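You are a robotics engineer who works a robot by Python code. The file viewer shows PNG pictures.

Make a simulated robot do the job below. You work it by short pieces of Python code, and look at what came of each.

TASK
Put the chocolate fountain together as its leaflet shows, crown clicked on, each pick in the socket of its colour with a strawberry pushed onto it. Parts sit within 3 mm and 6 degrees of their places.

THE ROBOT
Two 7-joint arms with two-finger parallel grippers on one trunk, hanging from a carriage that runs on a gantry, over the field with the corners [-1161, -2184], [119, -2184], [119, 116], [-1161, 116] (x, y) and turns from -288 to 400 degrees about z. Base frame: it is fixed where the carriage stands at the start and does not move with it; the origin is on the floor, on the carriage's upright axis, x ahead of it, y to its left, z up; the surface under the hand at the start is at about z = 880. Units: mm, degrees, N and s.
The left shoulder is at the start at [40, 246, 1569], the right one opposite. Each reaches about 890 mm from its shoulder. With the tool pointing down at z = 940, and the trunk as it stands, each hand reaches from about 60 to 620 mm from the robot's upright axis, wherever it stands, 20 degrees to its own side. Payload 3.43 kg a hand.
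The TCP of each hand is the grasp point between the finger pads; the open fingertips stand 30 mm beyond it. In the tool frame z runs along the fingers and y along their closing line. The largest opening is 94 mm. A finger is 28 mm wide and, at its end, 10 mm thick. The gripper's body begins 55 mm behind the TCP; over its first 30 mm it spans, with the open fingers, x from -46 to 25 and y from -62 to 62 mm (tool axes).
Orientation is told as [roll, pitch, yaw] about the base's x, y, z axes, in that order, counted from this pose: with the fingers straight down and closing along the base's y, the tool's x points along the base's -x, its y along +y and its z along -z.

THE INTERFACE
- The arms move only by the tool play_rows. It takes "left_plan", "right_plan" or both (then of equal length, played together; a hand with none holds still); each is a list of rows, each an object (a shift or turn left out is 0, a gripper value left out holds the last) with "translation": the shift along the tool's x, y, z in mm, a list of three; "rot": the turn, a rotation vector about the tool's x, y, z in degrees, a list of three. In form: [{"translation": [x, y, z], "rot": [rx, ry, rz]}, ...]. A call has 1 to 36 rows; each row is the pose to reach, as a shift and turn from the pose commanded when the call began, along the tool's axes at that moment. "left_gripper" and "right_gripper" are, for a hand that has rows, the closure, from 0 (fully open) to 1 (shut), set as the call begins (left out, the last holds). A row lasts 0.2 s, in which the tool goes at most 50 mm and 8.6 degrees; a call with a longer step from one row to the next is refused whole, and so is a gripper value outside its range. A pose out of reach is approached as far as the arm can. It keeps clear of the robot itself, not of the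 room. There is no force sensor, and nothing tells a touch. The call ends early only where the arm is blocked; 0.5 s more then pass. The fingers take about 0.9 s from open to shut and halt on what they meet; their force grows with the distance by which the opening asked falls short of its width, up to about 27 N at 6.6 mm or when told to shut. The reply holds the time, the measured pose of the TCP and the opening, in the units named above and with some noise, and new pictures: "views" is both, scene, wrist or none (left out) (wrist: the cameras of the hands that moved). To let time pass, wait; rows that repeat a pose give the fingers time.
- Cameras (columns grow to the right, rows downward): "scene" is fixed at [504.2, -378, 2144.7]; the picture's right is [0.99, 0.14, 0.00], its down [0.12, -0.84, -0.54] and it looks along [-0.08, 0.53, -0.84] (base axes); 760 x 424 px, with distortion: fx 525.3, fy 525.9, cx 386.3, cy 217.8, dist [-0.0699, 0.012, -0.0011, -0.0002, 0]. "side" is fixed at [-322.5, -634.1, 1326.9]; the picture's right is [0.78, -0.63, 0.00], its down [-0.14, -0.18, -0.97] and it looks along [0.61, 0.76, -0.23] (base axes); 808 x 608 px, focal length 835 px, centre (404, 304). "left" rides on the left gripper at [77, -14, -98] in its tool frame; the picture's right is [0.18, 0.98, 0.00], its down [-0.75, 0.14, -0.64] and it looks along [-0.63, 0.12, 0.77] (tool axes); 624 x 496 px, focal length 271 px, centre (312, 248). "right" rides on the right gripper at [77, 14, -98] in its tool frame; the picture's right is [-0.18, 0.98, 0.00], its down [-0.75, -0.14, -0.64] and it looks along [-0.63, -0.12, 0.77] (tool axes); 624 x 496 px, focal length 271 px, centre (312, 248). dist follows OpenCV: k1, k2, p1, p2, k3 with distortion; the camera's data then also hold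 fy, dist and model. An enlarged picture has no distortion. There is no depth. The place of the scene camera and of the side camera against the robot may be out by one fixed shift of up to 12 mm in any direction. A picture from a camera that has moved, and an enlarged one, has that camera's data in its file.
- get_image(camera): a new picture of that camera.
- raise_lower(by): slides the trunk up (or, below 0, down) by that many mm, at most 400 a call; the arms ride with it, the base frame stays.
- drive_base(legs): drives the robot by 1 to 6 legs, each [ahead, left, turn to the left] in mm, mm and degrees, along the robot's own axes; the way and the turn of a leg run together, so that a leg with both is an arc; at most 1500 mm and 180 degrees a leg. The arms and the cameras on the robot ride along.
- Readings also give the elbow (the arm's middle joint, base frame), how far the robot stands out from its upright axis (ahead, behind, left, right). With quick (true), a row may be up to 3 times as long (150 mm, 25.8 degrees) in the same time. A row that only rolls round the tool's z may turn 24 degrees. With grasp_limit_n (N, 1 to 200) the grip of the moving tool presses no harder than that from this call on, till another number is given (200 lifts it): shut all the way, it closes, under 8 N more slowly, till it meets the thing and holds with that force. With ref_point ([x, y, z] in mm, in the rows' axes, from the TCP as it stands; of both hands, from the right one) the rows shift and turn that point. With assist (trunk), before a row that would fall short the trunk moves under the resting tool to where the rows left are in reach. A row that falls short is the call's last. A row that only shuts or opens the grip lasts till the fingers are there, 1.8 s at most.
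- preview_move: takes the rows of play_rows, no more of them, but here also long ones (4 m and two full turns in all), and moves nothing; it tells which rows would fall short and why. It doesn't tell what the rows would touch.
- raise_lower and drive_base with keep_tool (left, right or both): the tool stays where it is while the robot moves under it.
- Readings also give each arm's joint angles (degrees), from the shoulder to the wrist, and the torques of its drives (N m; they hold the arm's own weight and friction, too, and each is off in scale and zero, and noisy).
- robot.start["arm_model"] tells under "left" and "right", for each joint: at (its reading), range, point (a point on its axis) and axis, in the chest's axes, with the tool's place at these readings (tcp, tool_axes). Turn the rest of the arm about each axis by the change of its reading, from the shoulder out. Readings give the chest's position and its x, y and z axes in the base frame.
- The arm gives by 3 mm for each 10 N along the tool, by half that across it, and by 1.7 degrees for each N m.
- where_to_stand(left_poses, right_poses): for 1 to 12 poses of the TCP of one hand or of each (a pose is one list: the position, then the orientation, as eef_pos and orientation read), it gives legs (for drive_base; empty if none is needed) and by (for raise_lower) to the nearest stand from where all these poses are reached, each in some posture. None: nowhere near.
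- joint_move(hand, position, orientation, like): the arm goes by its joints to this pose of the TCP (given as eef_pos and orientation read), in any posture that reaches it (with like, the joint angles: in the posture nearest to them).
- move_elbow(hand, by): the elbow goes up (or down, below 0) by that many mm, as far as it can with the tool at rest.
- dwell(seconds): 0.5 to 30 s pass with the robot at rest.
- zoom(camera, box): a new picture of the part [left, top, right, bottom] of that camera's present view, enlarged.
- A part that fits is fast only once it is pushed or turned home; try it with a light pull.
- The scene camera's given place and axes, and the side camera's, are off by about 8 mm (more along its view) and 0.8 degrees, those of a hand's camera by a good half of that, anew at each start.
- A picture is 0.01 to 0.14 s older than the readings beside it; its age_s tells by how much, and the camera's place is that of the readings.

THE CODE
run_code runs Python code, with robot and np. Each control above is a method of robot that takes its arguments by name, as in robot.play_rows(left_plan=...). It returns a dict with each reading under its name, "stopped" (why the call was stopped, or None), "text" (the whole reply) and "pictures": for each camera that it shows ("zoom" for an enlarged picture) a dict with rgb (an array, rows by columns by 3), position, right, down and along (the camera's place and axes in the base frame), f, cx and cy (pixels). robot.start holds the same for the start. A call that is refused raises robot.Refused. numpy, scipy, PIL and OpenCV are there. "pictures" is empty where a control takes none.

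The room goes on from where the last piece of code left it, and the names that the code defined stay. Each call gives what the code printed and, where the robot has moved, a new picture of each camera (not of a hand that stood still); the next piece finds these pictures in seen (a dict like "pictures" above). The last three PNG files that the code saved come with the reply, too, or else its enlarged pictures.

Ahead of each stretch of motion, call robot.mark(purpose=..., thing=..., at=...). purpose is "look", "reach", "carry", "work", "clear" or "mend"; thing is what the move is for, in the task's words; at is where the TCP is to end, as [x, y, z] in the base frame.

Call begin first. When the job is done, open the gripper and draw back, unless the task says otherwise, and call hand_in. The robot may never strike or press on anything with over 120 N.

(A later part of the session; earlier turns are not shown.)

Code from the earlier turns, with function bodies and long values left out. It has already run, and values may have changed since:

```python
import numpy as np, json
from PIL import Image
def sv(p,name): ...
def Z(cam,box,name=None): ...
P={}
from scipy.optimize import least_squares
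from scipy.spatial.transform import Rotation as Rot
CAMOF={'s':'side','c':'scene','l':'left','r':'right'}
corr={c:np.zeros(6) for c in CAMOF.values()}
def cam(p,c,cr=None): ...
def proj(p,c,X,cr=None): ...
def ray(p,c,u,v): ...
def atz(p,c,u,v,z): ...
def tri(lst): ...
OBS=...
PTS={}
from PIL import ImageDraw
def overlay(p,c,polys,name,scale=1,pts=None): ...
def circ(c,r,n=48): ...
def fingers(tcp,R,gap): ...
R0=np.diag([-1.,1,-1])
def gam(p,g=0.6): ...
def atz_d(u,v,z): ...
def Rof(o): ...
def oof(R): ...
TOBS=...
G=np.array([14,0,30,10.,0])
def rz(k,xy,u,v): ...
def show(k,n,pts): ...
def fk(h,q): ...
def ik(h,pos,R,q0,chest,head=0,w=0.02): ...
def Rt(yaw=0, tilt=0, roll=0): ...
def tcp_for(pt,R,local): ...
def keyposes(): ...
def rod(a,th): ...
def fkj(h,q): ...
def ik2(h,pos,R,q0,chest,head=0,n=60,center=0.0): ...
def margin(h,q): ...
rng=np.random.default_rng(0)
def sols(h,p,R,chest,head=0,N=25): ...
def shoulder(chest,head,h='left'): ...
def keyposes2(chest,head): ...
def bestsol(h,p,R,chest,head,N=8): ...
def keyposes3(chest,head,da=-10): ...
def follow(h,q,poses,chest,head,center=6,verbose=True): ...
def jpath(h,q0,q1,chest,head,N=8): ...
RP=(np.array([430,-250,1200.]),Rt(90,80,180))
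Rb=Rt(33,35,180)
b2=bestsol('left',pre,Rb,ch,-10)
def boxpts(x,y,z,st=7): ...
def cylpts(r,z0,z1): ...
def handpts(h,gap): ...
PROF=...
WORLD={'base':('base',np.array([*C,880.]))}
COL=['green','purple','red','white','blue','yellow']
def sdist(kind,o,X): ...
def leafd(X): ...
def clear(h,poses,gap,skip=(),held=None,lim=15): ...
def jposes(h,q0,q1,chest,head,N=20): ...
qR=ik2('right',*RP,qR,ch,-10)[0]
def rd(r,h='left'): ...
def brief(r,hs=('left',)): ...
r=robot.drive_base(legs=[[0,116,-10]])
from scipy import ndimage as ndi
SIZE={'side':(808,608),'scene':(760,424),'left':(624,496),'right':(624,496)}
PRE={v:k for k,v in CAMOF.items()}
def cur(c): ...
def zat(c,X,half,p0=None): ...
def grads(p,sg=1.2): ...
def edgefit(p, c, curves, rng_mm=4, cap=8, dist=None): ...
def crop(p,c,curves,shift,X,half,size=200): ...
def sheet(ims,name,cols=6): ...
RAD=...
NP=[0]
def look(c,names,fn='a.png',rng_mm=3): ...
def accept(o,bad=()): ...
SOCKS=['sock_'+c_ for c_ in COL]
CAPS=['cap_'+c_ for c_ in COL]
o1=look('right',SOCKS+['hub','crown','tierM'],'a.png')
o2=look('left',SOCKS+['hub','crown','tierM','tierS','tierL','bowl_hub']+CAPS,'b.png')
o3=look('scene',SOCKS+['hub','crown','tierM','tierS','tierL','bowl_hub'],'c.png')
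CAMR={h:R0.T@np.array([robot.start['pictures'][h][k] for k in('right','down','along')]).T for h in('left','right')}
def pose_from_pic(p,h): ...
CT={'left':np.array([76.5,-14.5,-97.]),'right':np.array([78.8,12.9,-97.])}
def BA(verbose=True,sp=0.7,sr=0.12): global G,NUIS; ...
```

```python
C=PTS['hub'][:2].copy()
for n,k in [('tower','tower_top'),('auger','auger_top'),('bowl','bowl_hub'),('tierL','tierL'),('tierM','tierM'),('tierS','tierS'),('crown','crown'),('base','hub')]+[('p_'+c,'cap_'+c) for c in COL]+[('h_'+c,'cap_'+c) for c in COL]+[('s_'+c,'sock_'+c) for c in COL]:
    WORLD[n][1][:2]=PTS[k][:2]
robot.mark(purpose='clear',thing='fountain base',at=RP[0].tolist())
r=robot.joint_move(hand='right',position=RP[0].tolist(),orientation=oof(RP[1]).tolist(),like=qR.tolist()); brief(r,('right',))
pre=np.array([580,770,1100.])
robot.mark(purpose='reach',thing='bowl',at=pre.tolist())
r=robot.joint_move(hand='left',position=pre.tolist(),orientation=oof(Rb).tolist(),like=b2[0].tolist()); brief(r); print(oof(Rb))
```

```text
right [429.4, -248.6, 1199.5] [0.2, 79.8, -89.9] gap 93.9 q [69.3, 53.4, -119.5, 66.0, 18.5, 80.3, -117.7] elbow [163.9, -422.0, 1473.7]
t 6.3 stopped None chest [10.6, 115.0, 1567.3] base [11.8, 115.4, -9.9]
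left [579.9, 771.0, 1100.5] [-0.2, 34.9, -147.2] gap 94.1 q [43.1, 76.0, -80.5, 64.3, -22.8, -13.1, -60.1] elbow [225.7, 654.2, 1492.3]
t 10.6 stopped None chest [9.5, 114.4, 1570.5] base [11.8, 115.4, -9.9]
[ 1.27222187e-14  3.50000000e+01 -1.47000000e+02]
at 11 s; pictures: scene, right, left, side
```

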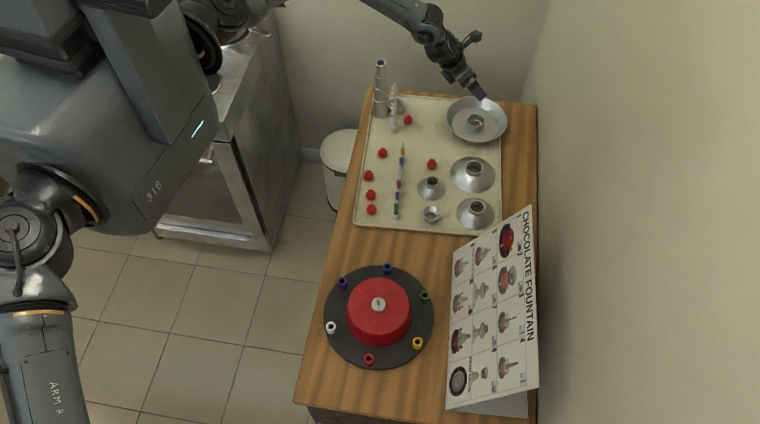

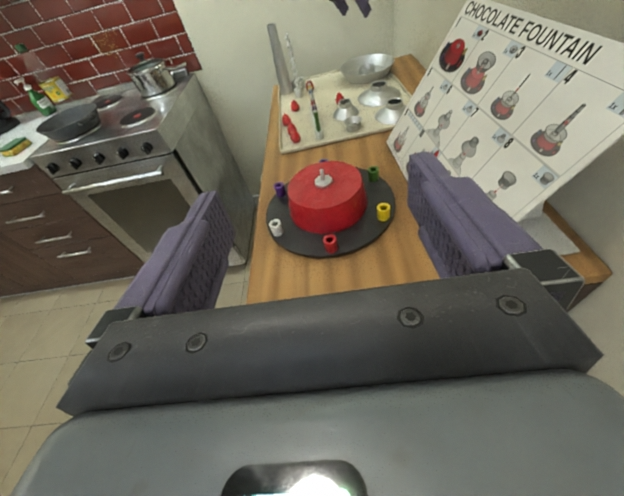

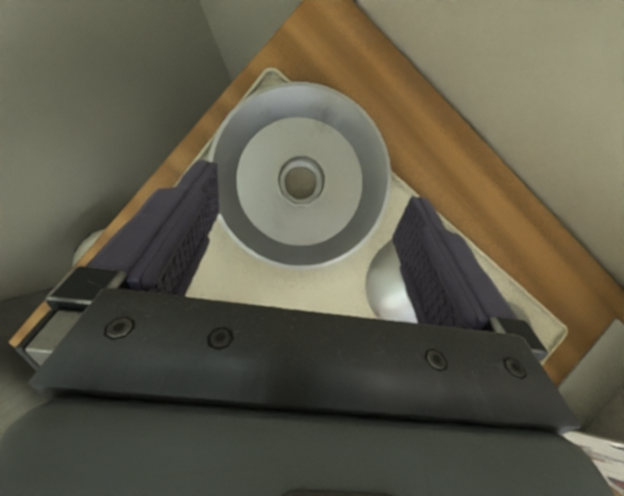

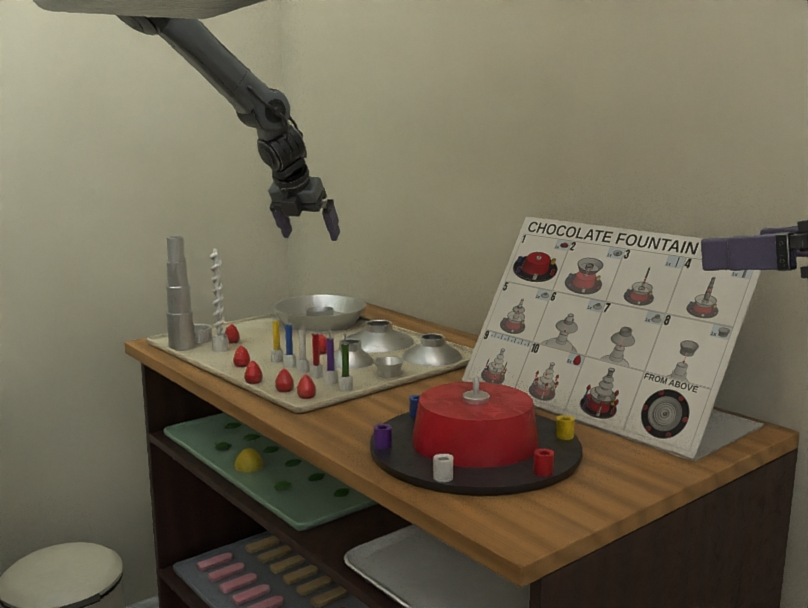

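```python
RAD['bowl_hub']=[28.5,25]; RAD['bowl_rim']=[97.5]; PTS['bowl_rim']=np.array([*PTS['bowl_hub'][:2],923.])
o1=look('right',SOCKS+['hub','crown','tierM','tierS','tierL','tower_top','bowl_rim'],'a.png',4)
o2=look('left',['bowl_hub','bowl_rim'],'b.png',5)
o3=look('scene',['bowl_rim','tower_top'],'d.png',5)
o4=look('side',['bowl_rim']+SOCKS[1:4]+SOCKS[5:]+['hub','tierL','tierM','tierS','crown'],'e.png',3)
sheet([Image.open('a.png'),Image.open('b.png'),Image.open('d.png'),Image.open('e.png')],'a.png',1)
p=Z('right',[385,0,624,225],'b.png')
p=zat('left',PTS['bowl_hub'],45); sv(p,'c.png')
```

```text
right sock_green [1.4 0.7] 5.8
right sock_purple [1.26 1.36] 6.0
right sock_red [0.96 1.19] 7.1
right sock_white [1.15 1.67] 7.4
right sock_blue [1.13 0.27] 3.7
right sock_yellow [1.42 1.25] 7.5
right hub [1.2  0.85] 6.7
right crown [1.66 0.31] 3.7
right tierM [2.21 0.37] 5.5
right tierS [1.91 0.58] 5.7
right tierL [2.41 0.16] 6.0
right tower_top [1.43 1.8 ] 6.3
right bowl_rim [2.77 0.14] 3.5
left bowl_hub [-0.93 -2.96] 2.1
left bowl_rim [ 0.61 -3.06] 1.9
scene bowl_rim [ 0.54 -1.12] 5.6
scene tower_top [-0.24  0.55] 7.2
side bowl_rim [-0.51  0.73] 2.8
side sock_purple [-0.12  0.62] 6.2
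side sock_red [-0.    0.59] 7.0
side sock_white [-0.06  0.96] 6.8
side sock_yellow [0.02 1.03] 6.9
side hub [-0.06  0.22] 5.1
side tierL [-0.    0.73] 5.8
side tierM [-0.07  0.78] 5.4
side tierS [-0.14  0.53] 4.4
side crown [ 0.09 -0.2 ] 3.5
at 11 s; pictures: e.png, b.png, c.png
```

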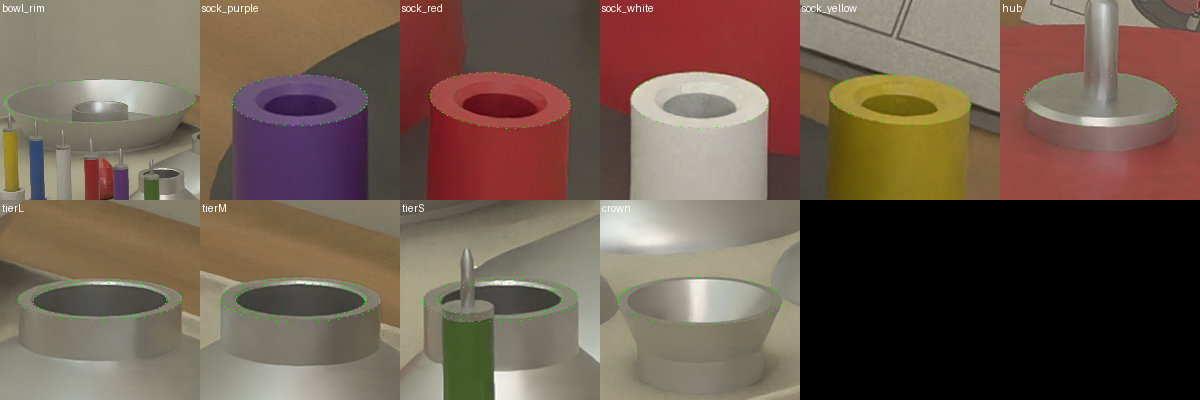

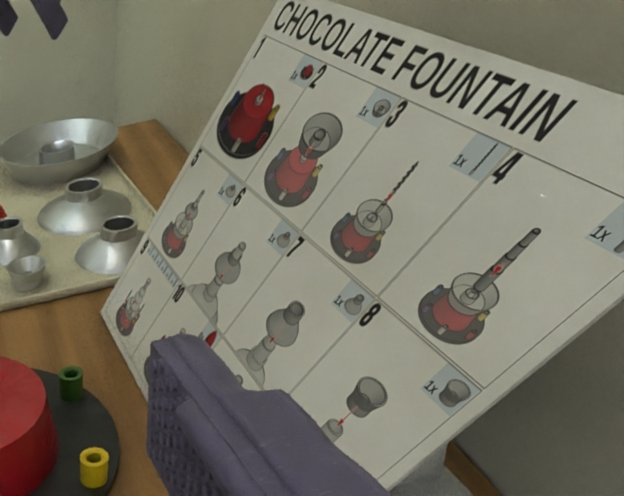

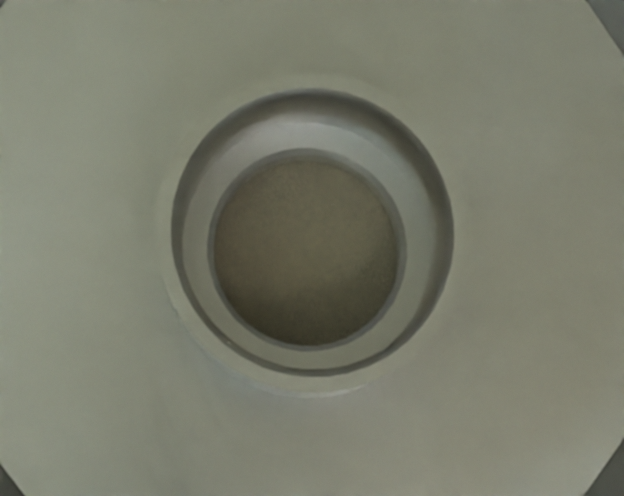

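```python
P['l_bowl']=p; print('r',(454-172)/2*np.linalg.norm(PTS['bowl_hub']-p['position'])/p['f'])
OBS['bowl_hub'].append(('l_bowl',313,232.5))
accept(o1,['sock_blue','crown']);accept(o2,['bowl_hub']);accept(o3);accept(o4,['crown'])
BA()
CMD={'left':np.array([580,770,1100.,33,35,180])}
def S2P(s): return np.array(s[:3],float),Rt(*s[3:6])
def plan(s0,wps,rad=40,vmax=45,acc=14):
    """wps: list of (state, speed limit mm/row on the leg to it); corners are rounded; returns list of states, one per row"""
    pts=[np.array(s0,float)]+[np.array(w[0],float) for w in wps]; vs=[w[1] for w in wps]
    rads=[(w[2] if len(w)>2 else rad) for w in wps]
    def L(a,b): 
        d=b-a; return max(np.linalg.norm(d[:3]),1e-6,5.5*np.hypot(d[3],d[4])*(0.36 if (abs(a[4])<1e-6 and abs(b[4])<1e-6 and np.linalg.norm(d[:3])<1e-6) else 1))
    dense=[pts[0]];dv=[vs[0]]; start=pts[0]
    for i in range(1,len(pts)):
        a,b=pts[i-1],pts[i]; l=L(a,b)
        if i<len(pts)-1:
            c=pts[i+1]; l2=L(b,c); r1=min(rads[i-1],l*(0.5 if i>1 else 0.9)); r2=min(rads[i-1],l2*(0.5 if i<len(pts)-2 else 0.9))
            e1=b+(a-b)*r1/l; e2=b+(c-b)*r2/l2
        else: e1=b
        for t in np.linspace(0,1,200)[1:]: dense.append(start+(e1-start)*t); dv.append(vs[i-1])
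        if i<len(pts)-1:
            for t in np.linspace(0,1,60)[1:]: dense.append((1-t)**2*e1+2*t*(1-t)*b+t*t*e2); dv.append(vs[i-1]*(1-t)+vs[i]*t)
            start=e2
    D=np.array(dense); d=np.diff(D,axis=0)
    ds=np.maximum(np.linalg.norm(d[:,:3],axis=1),5.5*np.sqrt(d[:,3]**2+d[:,4]**2+d[:,5]**2))+1e-9
    v=np.minimum(np.array(dv,float),vmax); v[0]=min(v[0],acc*0.7); v[-1]=min(v[-1],acc*0.5)
    for i in range(1,len(v)): v[i]=min(v[i],np.sqrt(v[i-1]**2+2*acc*ds[i-1]))
    for i in range(len(v)-2,-1,-1): v[i]=min(v[i],np.sqrt(v[i+1]**2+2*acc*ds[i]))
    T=np.concatenate([[0],np.cumsum(ds/((v[1:]+v[:-1])/2))]); n=max(1,int(np.ceil(T[-1]-0.05)))
    ts=np.linspace(0,T[-1],n+1)[1:]
    return [np.array([np.interp(t,T,D[:,k]) for k in range(6)]) for t in ts]
def rows(s0,states):
    p0,Ra=S2P(s0); out=[]
    for s in states:
        p,R=S2P(s); out.append({'translation':(Ra.T@(p-p0)).round(3).tolist(),'rot':np.degrees(Rot.from_matrix(Ra.T@R).as_rotvec()).round(4).tolist()})
    return out
GAP=[94.]; LOG=[]
def go(wps,grip=None,states=None,**kw):
    global r
    st=states if states is not None else plan(CMD['left'],wps)
    assert len(st)<=36,len(st)
    a=dict(left_plan=rows(CMD['left'],st),**kw)
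    if grip is not None: a['left_gripper']=float(np.clip(1-grip/94.,0,1))
    r=robot.play_rows(**a); CMD['left']=st[-1].copy()
    p,R=rd(r); pc,Rc=S2P(st[-1]); LOG.append((st[-1],r))
    print(len(st),'rows; off',(p-pc).round(1),np.degrees(Rot.from_matrix(R@Rc.T).as_rotvec()).round(1),'gap',r['left_finger_gap'],'q',np.round(r['left_joint angles']).astype(int).tolist(),'chest z',r['chest position'][2],'t',r['time_s'],'stopped',r['stopped'])
    first=r['text'].split('time_s')[0].strip()
    if first: print('  NOTE',first)
    return r
def prev(states,s0=None):
    st=states[:: max(1,int(np.ceil(len(states)/35)))]+[states[-1]]
    print(robot.preview_move(left_plan=rows(CMD['left'],st[-36:]))['text'])
def gs(pt,yaw,tilt,loc=(0,0,20)):
    return np.array([*tcp_for(pt,Rt(yaw,tilt,180),loc),yaw,tilt,180.])
def up(s,dz=0,back=0,dx=0,dy=0):
    s=np.array(s,float); s[:3]+=np.array([dx,dy,dz])-back*S2P(s)[1][:,2]; return s
```

```text
r 27.2801340231731
sock_white [313.3  59.5 916.7] [0.6 0.7 0.8]
sock_red [419.3  -5.4 916.6] [0.6 0.7 0.8]
sock_yellow [528.5  53.8 916.9] [0.6 0.6 0.8]
sock_green [531.7 177.9 916.9] [0.6 0.6 0.8]
sock_blue [425.9 242.9 916.4] [0.5 0.6 0.8]
sock_purple [316.5 183.8 916.7] [0.6 0.6 0.7]
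pin [422.7 119.2 980.5] [0.6 0.6 0.8]
hub [422.5 118.7 954.9] [0.5 0.6 0.7]
tower_top [ 317.5  810.5 1094. ] [0.8 1.2 1.3]
auger_top [ 366.5  748.7 1074.2] [0.8 1.3 1.3]
tierL [629.2 605.5 921.8] [0.7 0.7 1.1]
tierM [646.  465.9 921.6] [0.6 0.6 1. ]
tierS [512.2 534.8 921.5] [0.6 0.6 1. ]
crown [522.2 435.2 907.4] [0.6 0.6 1. ]
bowl_hub [623.2 800.4 914.3] [0.8 1.  1.5]
cap_green [422.4 420.5 960.6] [0.6 0.5 0.9]
cap_purple [420.5 460.4 960.8] [0.6 0.6 1. ]
cap_red [418.6 500.3 960.7] [0.6 0.6 1. ]
cap_white [416.3 539.9 961. ] [0.6 0.6 1.1]
cap_blue [414.7 580.2 961.1] [0.6 0.7 1.2]
cap_yellow [413.1 620.6 960.4] [0.7 0.8 1.2]
sb1 [352.2 425.8 919.6] [0.7 1.  1.1]
sb2 [341.9 474.5 919.9] [0.7 1.  1.1]
sb3 [350.6 633.2 919.9] [0.8 1.2 1.3]
sb4 [407.7 780.8 920.2] [0.9 1.4 1.5]
bowl_rim [623.3 800.7 922.1] [0.7 0.9 1.4]
side [ 1.203e+01  5.700e-01  6.360e+00 -5.000e-02 -1.000e-02 -4.000e-02]
scene [10.35  5.48 -1.51  0.16 -0.19 -0.7 ]
left [ 0.77  0.18  6.53 -0.28 -0.42  0.04]
right [ 0.16  5.2   6.99 -0.12  0.13  0.47]
  pose left [ 220.5  407.7 1345. ] [ 0.15 -0.1  -0.31 -0.02  0.03 -0.06]
  pose right [ 310.5   66.8 1280.7] [ 0.21  0.13  0.21 -0.03 -0.03  0.05]
  pose right [ 328.7  127.  1279.9] [-0.79 -0.13 -0.49  0.02  0.04 -0.02]
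  pose right [ 444.1 -333.  1293. ] [-0.   -0.16  0.05  0.03 -0.02  0.01]
  pose left [ 296.6  479.9 1344.2] [-0.51  1.02  0.88 -0.06 -0.13  0.07]
  pose left [ 578.4  786.  1223.5] [-0.15  0.11  0.02 -0.02 -0.02 -0.01]
G [13.6  1.1 30.2  9.2  0.1] cost 44.8
at 11 s; pictures: none, as the robot has not moved
```

```python
def sync():
    global C
    C=PTS['hub'][:2].copy()
    for n,k in [('tower','tower_top'),('auger','auger_top'),('aholder','auger_top'),('bowl','bowl_hub'),('tierL','tierL'),('tierM','tierM'),('tierS','tierS'),('crown','crown'),('base','hub')]+[('p_'+c,'cap_'+c) for c in COL]+[('h_'+c,'cap_'+c) for c in COL]+[('s_'+c,'sock_'+c) for c in COL]:
        WORLD[n][1][:2]=PTS[k][:2]
sync()
g=gs([623.2,800.5,908.5],33,35)
robot.mark(purpose='reach',thing='bowl',at=g[:3].tolist())
r=robot.raise_lower(by=-130); brief(r,('left','right'))
CMD['left'][2]-=130
st=plan(CMD['left'],[(up(g,back=25),25,10),(g,15)])
print(len(st),clear('left',[S2P(s) for s in st],80,lim=25)); prev(st)
```

```text
left [580.2, 770.5, 970.1] [-0.2, 34.9, -147.1] gap 94.1 q [44.5, 76.2, -82.2, 64.6, -22.8, -13.0, -59.5] elbow [225.9, 654.0, 1364.2]
right [430.0, -249.4, 1070.2] [-0.4, 79.9, -90.5] gap 93.9 q [69.4, 53.8, -118.2, 66.6, 13.2, 80.3, -121.7] elbow [161.1, -423.8, 1347.3]
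t 12.8 stopped None chest [11.1, 114.7, 1439.1] base [11.9, 115.4, -9.9]
4 {('fing', 'bowl'): (5.3, 3), ('fing', 'tray'): (8.3, 3), ('body', 'bowl'): (22.7, 3)}
every row is in reach
at 13 s; pictures: scene, right, left, side
```

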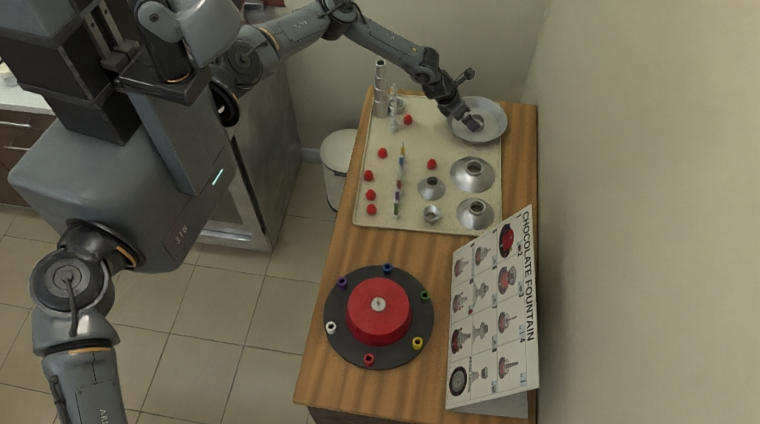

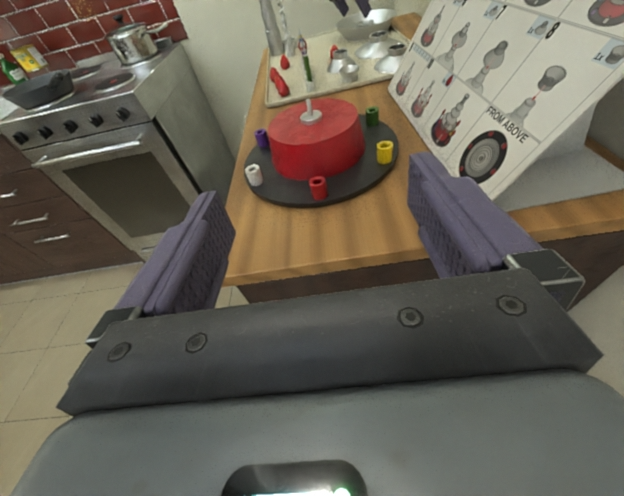

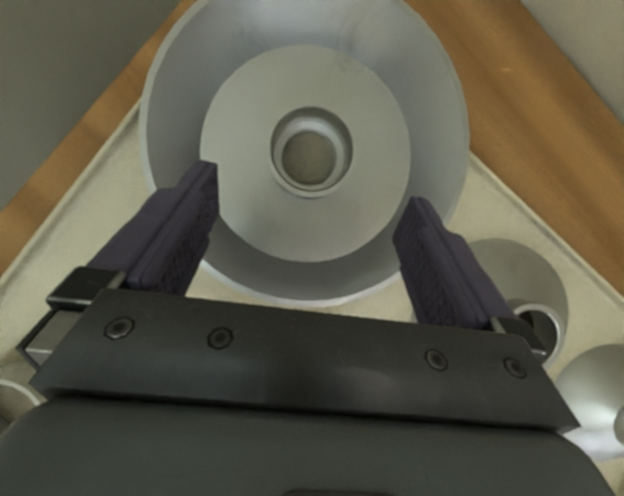

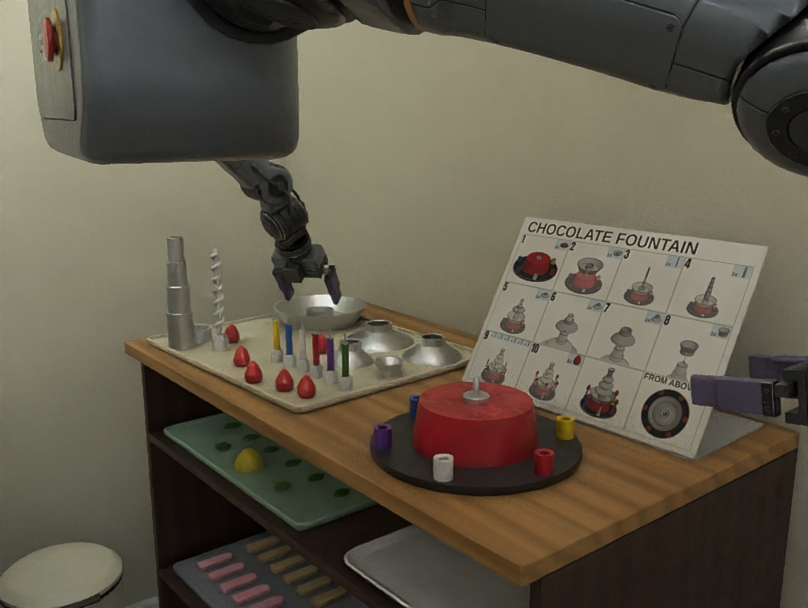

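```python
def fit3d(views,X0,r0,free=(0,1,2,3),span=4,cap=8):
    # fit a level circle (x,y,z,r) to edges in several pictures
    from scipy.optimize import minimize
    def sc(v):
        tot=0
        for p,c in views:
            gx,gy=grads(p); q=proj(p,c,circ(v[:3],v[3],160)); t=np.gradient(q,axis=0); t/=np.linalg.norm(t,axis=1)[:,None]
            co=[q[:,1]-.5,q[:,0]-.5]; e=0
            for k in range(3): e=e+(ndi.map_coordinates(gx[...,k],co,order=1)*t[:,1]-ndi.map_coordinates(gy[...,k],co,order=1)*t[:,0])**2
            tot+=(cap*np.tanh(np.sqrt(e/3)/cap)).mean()
        return tot
    v0=np.array([*X0,r0],float); F=list(free); best=[]
    for i in range(1500):
        v=v0.copy(); v[F]+=rng.uniform(-span,span,len(F)); best.append((sc(v),v))
    best.sort(key=lambda a:-a[0]); out=[]
    for s,v in best[:8]:
        def f(x): w=v.copy(); w[F]=x; return -sc(w)
        m=minimize(f,v[F],method='Nelder-Mead',options=dict(xatol=.03,fatol=.003,initial_simplex=np.vstack([v[F],v[F]+np.eye(len(F))*.6]))); w=v.copy(); w[F]=m.x; out.append((-m.fun,w))
    out.sort(key=lambda a:-a[0]); return out[0]
pl=zat('left',[623,800,890],80); ps=zat('scene',[623,800,890],80)
print(fit3d([(pl,'left'),(ps,'scene'),(P['c_t1'],'scene')],[623.2,800.5,889],76,span=5))
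RAD['bowl_hub']=[27.3]
o2=look('left',['bowl_hub','bowl_rim'],'a.png',4)
```

```text
(np.float64(9.101247238562184), array([623.64942544, 801.89509737, 892.40169454,  74.13069374]))
left bowl_hub [-0.97  0.43] 2.3
left bowl_rim [-0.92 -4.56] 1.7
at 13 s; pictures: a.png
```

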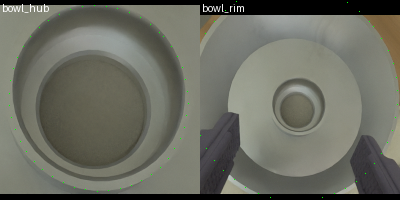

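```python
ph=zat('left',[623,800,900],36)
print(fit3d([(ph,'left')],[623.2,800.5,914.3],27.3,free=(0,1,3),span=2.5))
print(fit3d([(ph,'left')],[623.2,800.5,885],18.5,free=(0,1,3),span=2.5))
print(fit3d([(pl,'left')],[623.2,800.5,891],74,free=(0,1,3),span=2.5))
PROF['bowl']=[(70,0),(98,39),(95,39),(74,8.5),(28.7,8.5),(28.7,31)]
```

```text
(np.float64(4.869939414244922), array([623.76210792, 802.14454162, 914.3       ,  26.28527574]))
(np.float64(5.350048256086869), array([625.38202618, 802.69285323, 885.        ,  20.59822017]))
(np.float64(2.819619983557929), array([623.94488235, 802.06490066, 891.        ,  74.76229068]))
at 13 s; pictures: 129_zoom.png
```

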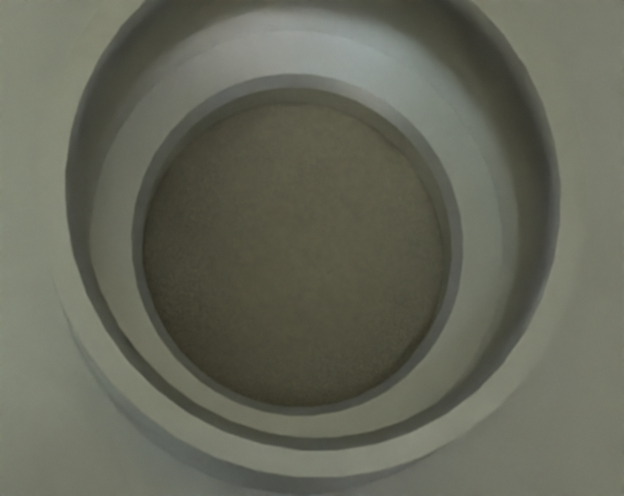

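```python
BOWL=np.array([623.6,801.5,884.]); WORLD['bowl'][1][:]=BOWL
g=gs([623.6,801.5,900.5],33,35,(-7,0,30))
st=plan(CMD['left'],[(up(g,back=25),25,10),(g,15)])
print(clear('left',[S2P(s) for s in st],80,lim=25))
robot.mark(purpose='reach',thing='bowl',at=g[:3].tolist())
go(None,grip=76,states=st)
def shut(limit=200,gap=0):
    return go(None,grip=gap,states=[CMD['left'].copy()],grasp_limit_n=limit)
shut()
p=zat('left',[623,800,905],55); sv(p,'a.png')
```

```text
{('fing', 'bowl'): (4.0, 3), ('fing', 'tray'): (12.5, 3)}
4 rows; off [ 1.6  0.7 -0.7] [ 0.1  0.2 -0.1] gap 76.3 q [45, 62, -83, 38, -21, -2, -65] chest z 1439.1 t 14.0 stopped None
1 rows; off [ 1.7  0.5 -0.7] [ 0.   0.1 -0.1] gap 56.8 q [45, 62, -83, 38, -21, -2, -65] chest z 1439.1 t 15.1 stopped None
at 15 s; pictures: scene, left, side, a.png
```

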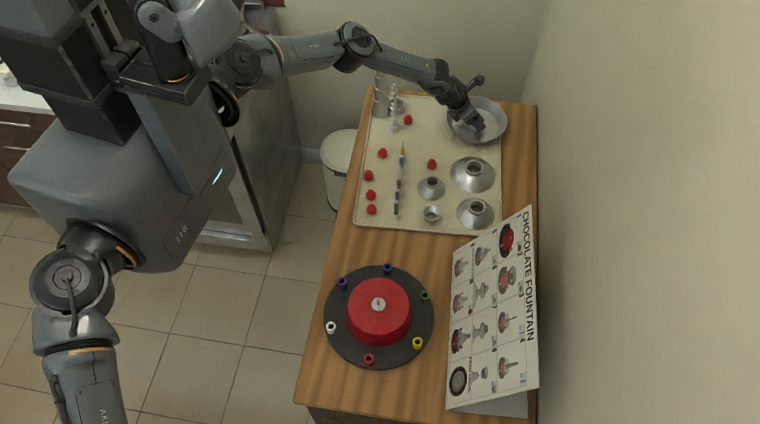

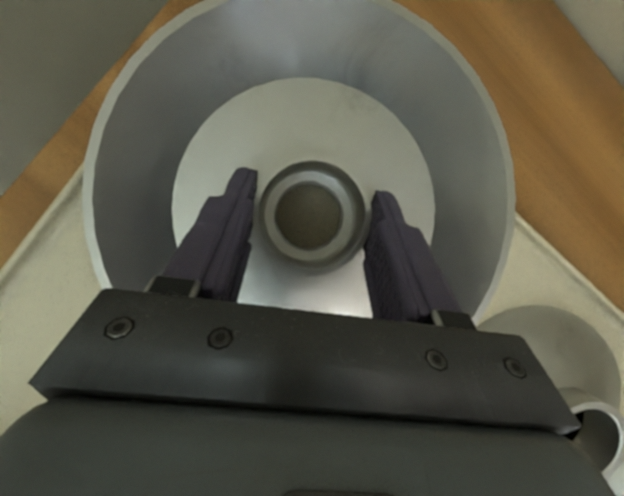

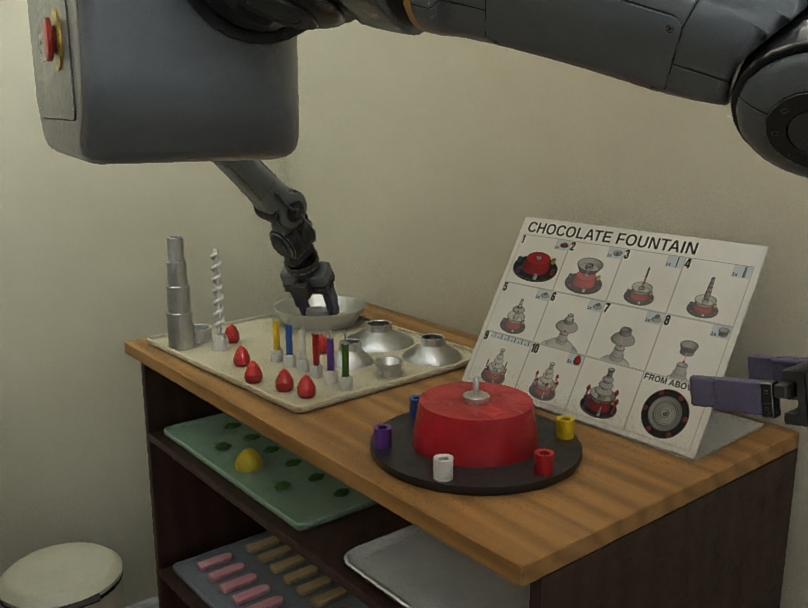

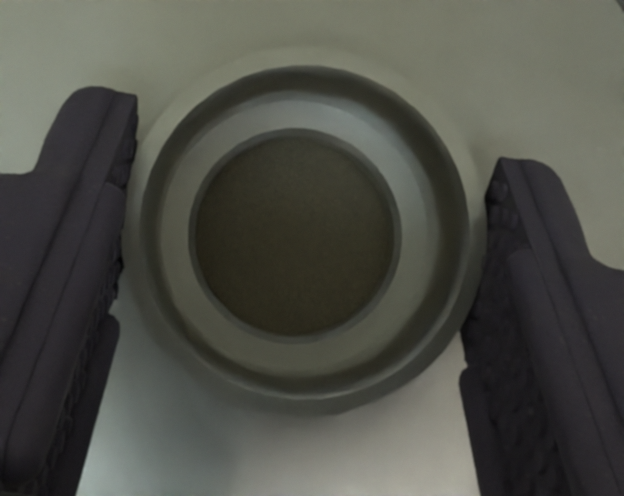

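```python
def heldpts(kind,s,o):
    p,R=S2P(s); pr=PROF[kind]; L=[]
    for (r0,z0),(r1,z1) in zip([(0.1,pr[0][1])]+pr[:-1],pr):
        for t in np.linspace(0,1,int(np.hypot(r1-r0,z1-z0)/10)+2): L.append(circ(np.array(o)+[0,0,z0+(z1-z0)*t],r0+(r1-r0)*t,24))
    return (np.concatenate(L)-p)@R
def localof(s,o): p,R=S2P(s); return R.T@(np.array(o)-p)
LOC=localof(CMD['left'],BOWL); HELD=heldpts('bowl',CMD['left'],BOWL)
hov=gs([*C,992],-55,35,LOC)
robot.mark(purpose='carry',thing='bowl',at=gs([*C,949],-55,35,LOC)[:3].tolist())
r=robot.raise_lower(by=130); brief(r,('left','right'))
CMD['left'][2]+=130
st=plan(CMD['left'],[(gs([*(C+[15,60]),1018],-48,35,LOC),45,60),(hov,25)])
print(len(st),clear('left',[S2P(s) for s in st],57,skip=['bowl'],held=HELD,lim=45)); prev(st)
```

```text
left [614.1, 794.2, 1058.3] [-0.2, 34.8, -147.2] gap 56.8 q [45.5, 61.5, -83.3, 37.8, -21.1, -2.1, -65.1] elbow [277.3, 603.7, 1441.3]
right [428.4, -250.0, 1200.5] [-0.5, 79.9, -90.6] gap 93.9 q [69.1, 53.6, -118.1, 66.3, 13.3, 80.4, -121.8] elbow [163.8, -424.7, 1478.6]
t 17.3 stopped None chest [9.5, 113.9, 1568.4] base [11.8, 115.4, -9.9]
18 {('held', 'p_green'): (43.5, 9), ('held', 'base'): (11.0, 17), ('fing', 'base'): (34.4, 17)}
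every row is in reach
at 17 s; pictures: scene, right, left, side
```

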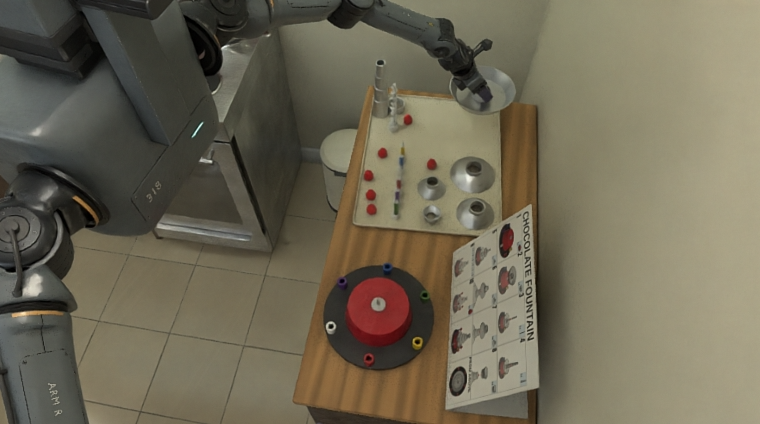

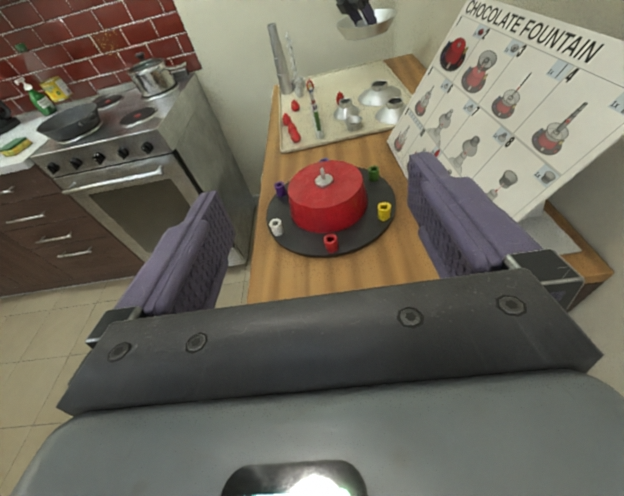

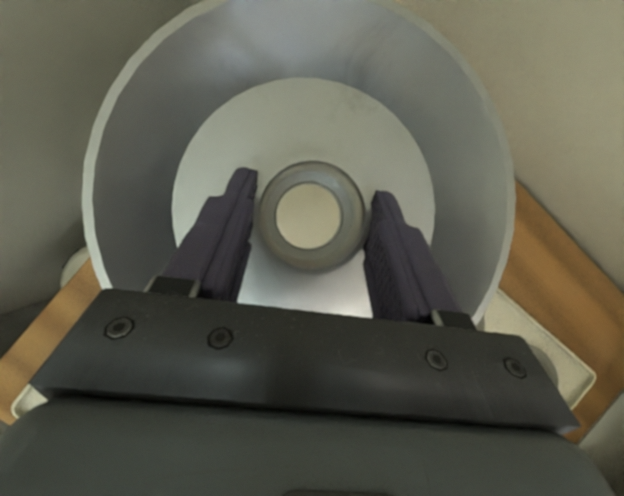

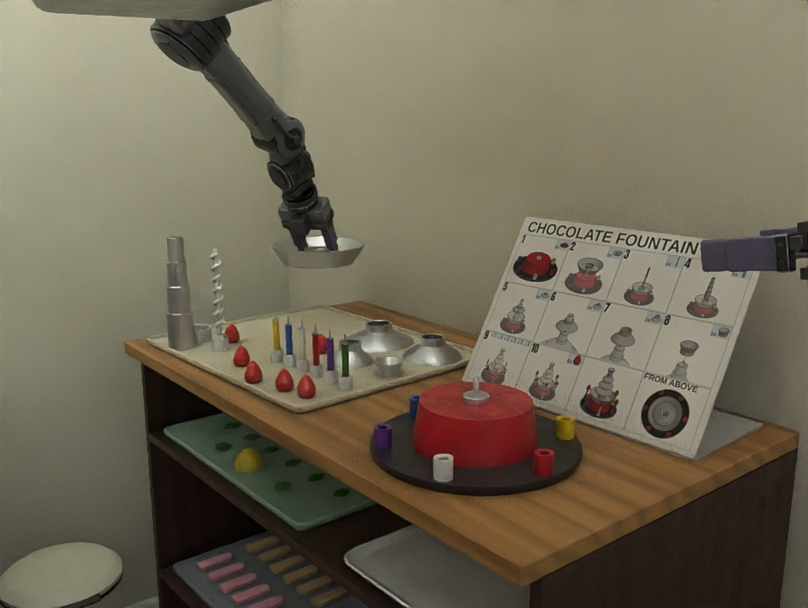

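```python
hov=gs([*C,964],-55,35,LOC)
st=plan(CMD['left'],[(gs([*C,1018],-55,35,LOC),45,28),(hov,18)])
print(len(st),clear('left',[S2P(s) for s in st],57,skip=['bowl'],held=HELD,lim=30))
print([ (S2P(s)[0]+S2P(s)[1]@LOC).round() for s in st[-7:]])
go(None,states=st)
p1=zat('left',[*C,965],35); sv(p1,'a.png')
V=[(zat(c,[*C,1002],105),c) for c in('side','scene','right')]
print(fit3d(V,[*C,1002.5],97.5,span=3))
```

```text
20 {('held', 'base'): (-3.9, 19), ('fing', 'base'): (23.2, 19)}
[array([ 464.,  252., 1017.]), array([ 451.,  210., 1017.]), array([ 438.,  168., 1018.]), array([ 426.,  131., 1015.]), array([423., 119., 994.]), array([422., 119., 977.]), array([422., 119., 964.])]
20 rows; off [ 0.9  0.4 -0.7] [-0.   0.2 -0. ] gap 56.8 q [41, 41, -96, 100, -10, -33, -116] chest z 1568.0 t 21.8 stopped None
(np.float64(14.235681186877596), array([ 423.15671671,  116.53843866, 1001.84971027,   95.87244742]))
at 22 s; pictures: scene, left, side, a.png
```

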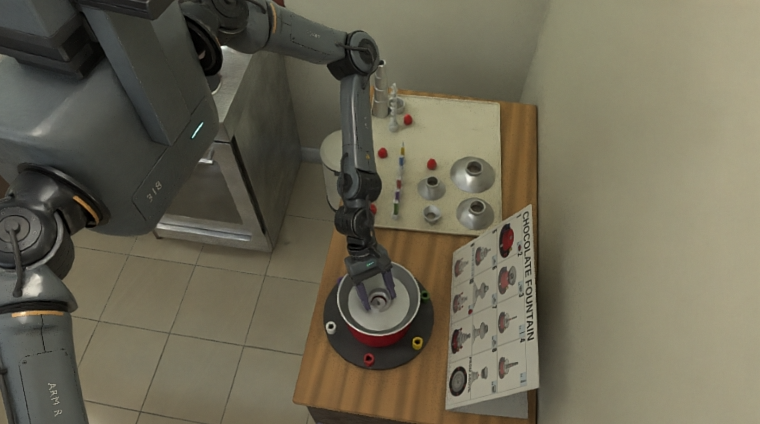

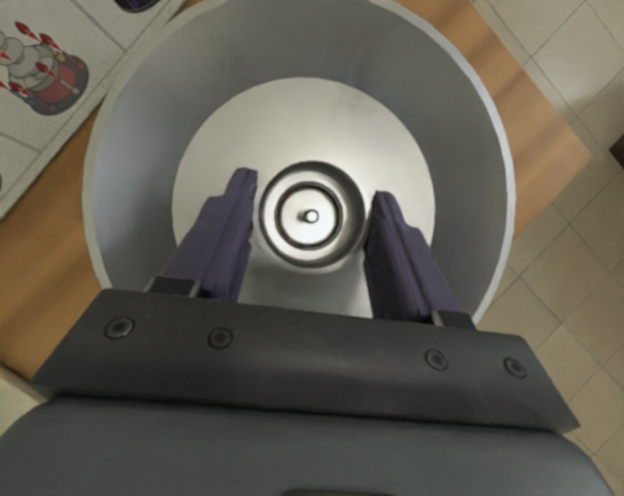

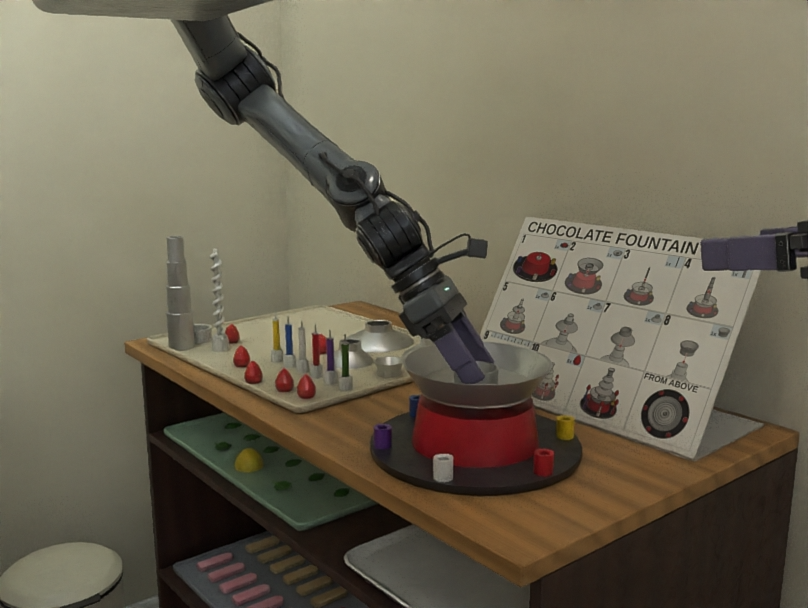

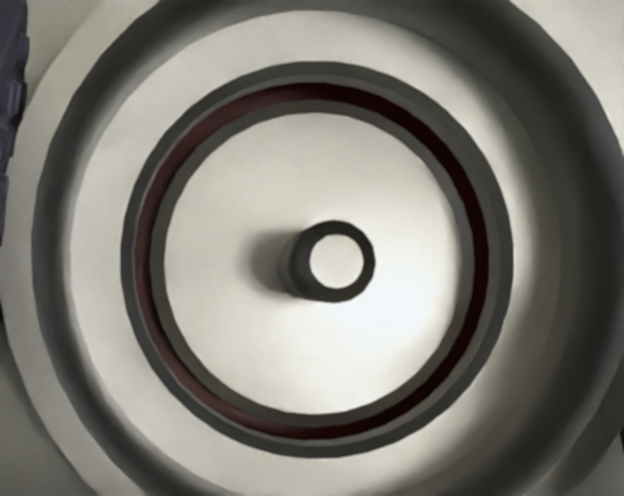

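```python
go([(up(CMD['left'],-5,dx=-0.9,dy=-0.3),8,2),(up(CMD['left'],-16,dx=-0.9,dy=-0.3),8)])
p1=zat('left',[*C,960],35); sv(p1,'a.png')
ps=zat('side',[*C,965],105); sv(ps,'b.png')
V=[(zat(c,[*C,988],105),c) for c in('side','scene','right')]
print(fit3d(V,[*C,987.5],97.5,span=3)); print(r['left_joint torques'],LOG[-2][1]['left_joint torques'])
```

```text
2 rows; off [ 0.3 -0.7  0.3] [-0.  -0.   0.1] gap 56.9 q [40, 40, -96, 97, -8, -32, -117] chest z 1568.1 t 22.5 stopped None
(np.float64(14.293375909653651), array([421.9065653 , 118.21596533, 987.52092028,  98.05795332]))
[12.72, 2.13, 5.65, 3.92, 1.44, 0.53, 0.14] [13.72, 2.64, 6.6, 5.21, 1.41, 0.57, 0.28]
at 23 s; pictures: scene, left, side, a.png, b.png
```

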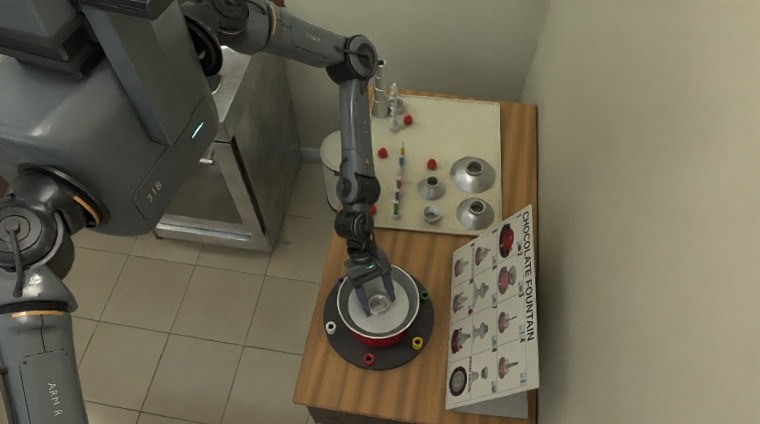

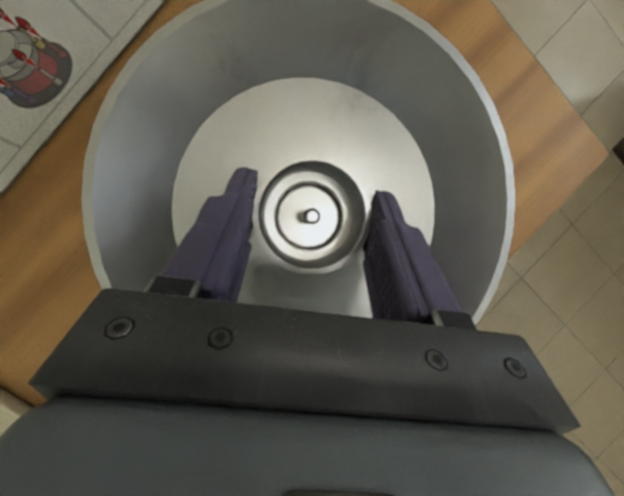

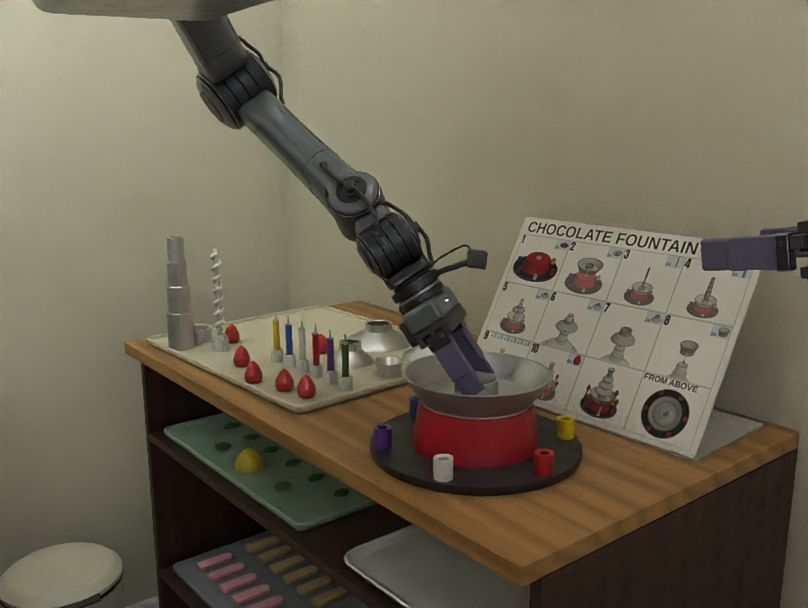

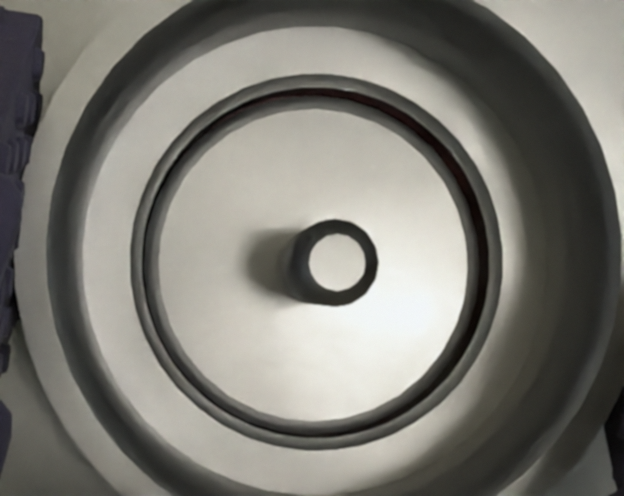

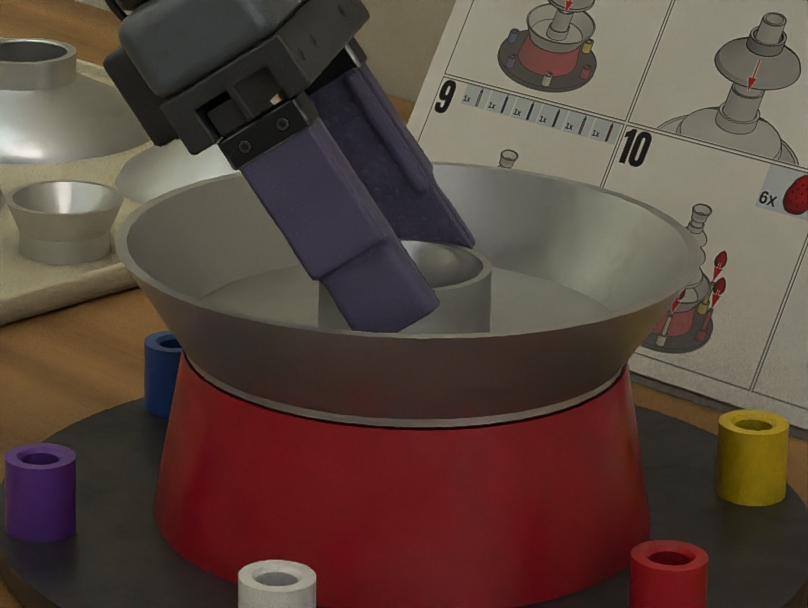

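```python
WORLD['bowl'][1][:]=[*C,949]
def simq(states,label=''):
    # rough joint margins along a path from the present joints
    q=np.array(r['left_joint angles']); chest=np.array(r['chest position']); mm=99;me=0
    for s in states:
        q,e,pts=ik2('left',*S2P(s),q,chest,-9.9,n=14,center=6); mm=min(mm,margin('left',q)); me=max(me,e)
    print(label,'end q',q.round(),'margin',round(mm),'err',round(me,1))
AUG=np.array([*PTS['auger_top'][:2],883.5])
pa=zat('side',[*AUG[:2],985],45); pb_=zat('scene',[*AUG[:2],985],100)
overlay(pa,'side',[[[*AUG[:2],900],[*AUG[:2],1070]],circ([*AUG[:2],986],10.1)],'a.png')
overlay(pb_,'scene',[[[*AUG[:2],884],[*AUG[:2],1074]],circ([*AUG[:2],986],10.1),circ([*AUG[:2],908.5],15.7)],'b.png')
g=gs([*AUG[:2],986],45,55,(0,0,18))
s0=CMD['left']
st=plan(s0,[(up(s0,45,back=25),35,35),(up(g,10,back=75),45,45),(g,25)])
print(len(st),clear('left',[S2P(s) for s in st],68,lim=25)); simq(st); prev(st)
```

```text
19 {('fing', 'bowl'): (4.6, 0), ('fing', 'tower'): (8.2, 18), ('fing', 'auger'): (23.8, 17)}
 end q [ -7.  72. -72.  81.  37. -46. -63.] margin 22 err 0.0
every row is in reach
at 23 s; pictures: scene, side, a.png, b.png
```

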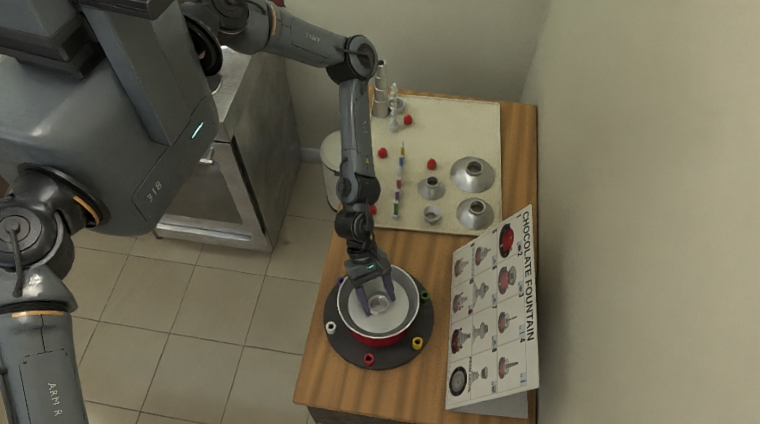

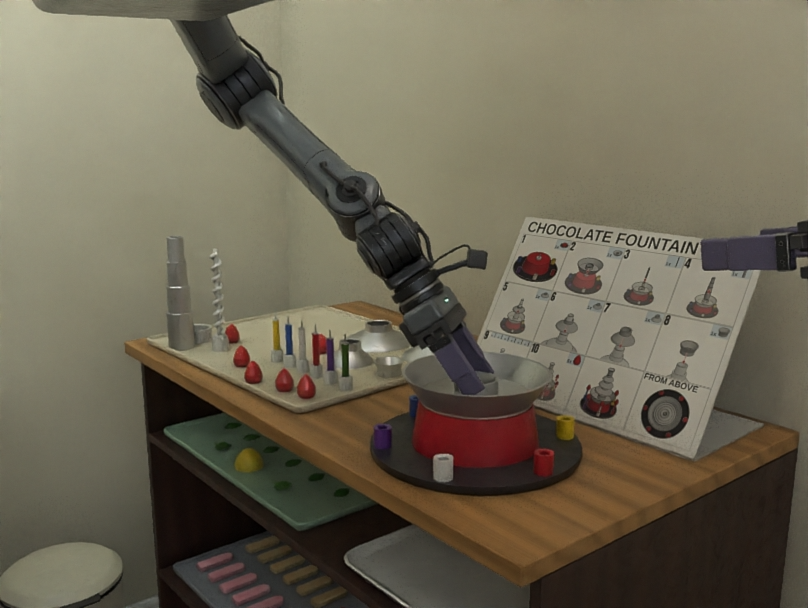

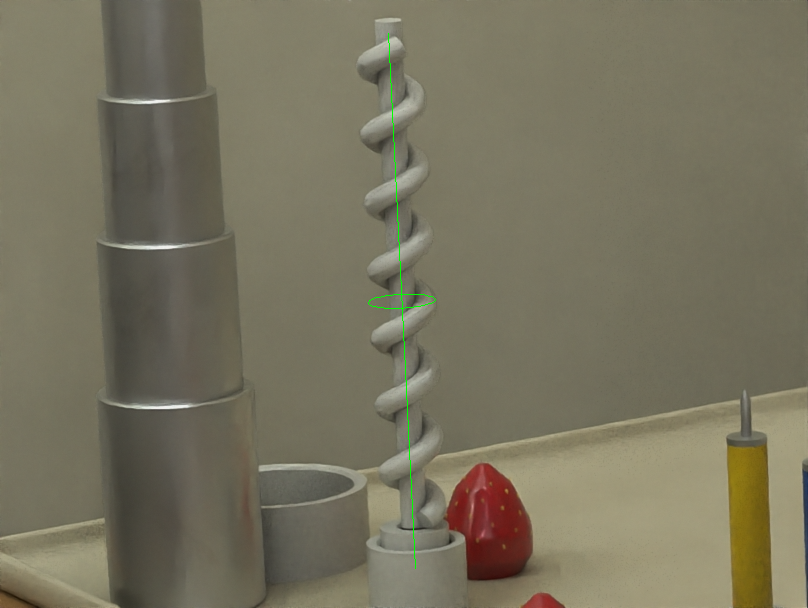

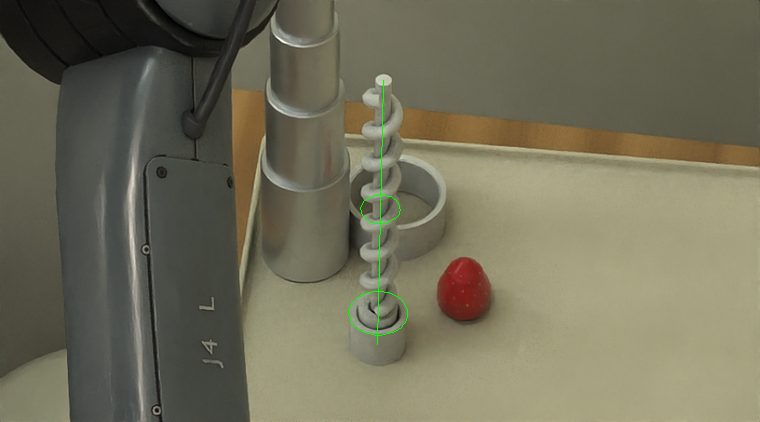

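```python
def opn(gap): return go(None,grip=gap,states=[CMD['left'].copy()])
robot.mark(purpose='clear',thing='bowl',at=up(s0,45,back=25)[:3].tolist())
opn(68)
g=gs([*AUG[:2],985],48,55,(0,0,18))
robot.mark(purpose='reach',thing='auger',at=g[:3].tolist())
st=plan(s0,[(up(s0,45,back=25),35,35),(up(g,10,back=90),45,40),(up(g,back=45),30)])
print(clear('left',[S2P(s) for s in st],68,lim=25))
go(None,states=st)
pl=zat('left',[*AUG[:2],985],90)
overlay(pl,'left',[[[*AUG[:2],900],[*AUG[:2],1074]],circ([*AUG[:2],1074.2],4),circ([*AUG[:2],908.5],15.7),circ([*PTS['tower_top'][:2],952.5],23.8),circ([*PTS['tower_top'][:2],1003],20.7)],'a.png',2)
```

```text
1 rows; off [ 1.4 -0.1  0.1] [0.2 0.1 0.2] gap 67.7 q [40, 40, -96, 97, -8, -31, -117] chest z 1568.0 t 23.3 stopped None
{('fing', 'bowl'): (4.6, 0)}
18 rows; off [0.1 1.  0.9] [-0.  -0.2 -0.3] gap 67.7 q [8, 77, -94, 92, 43, -56, -61] chest z 1568.1 t 27.4 stopped None
at 27 s; pictures: scene, left, side, a.png
```

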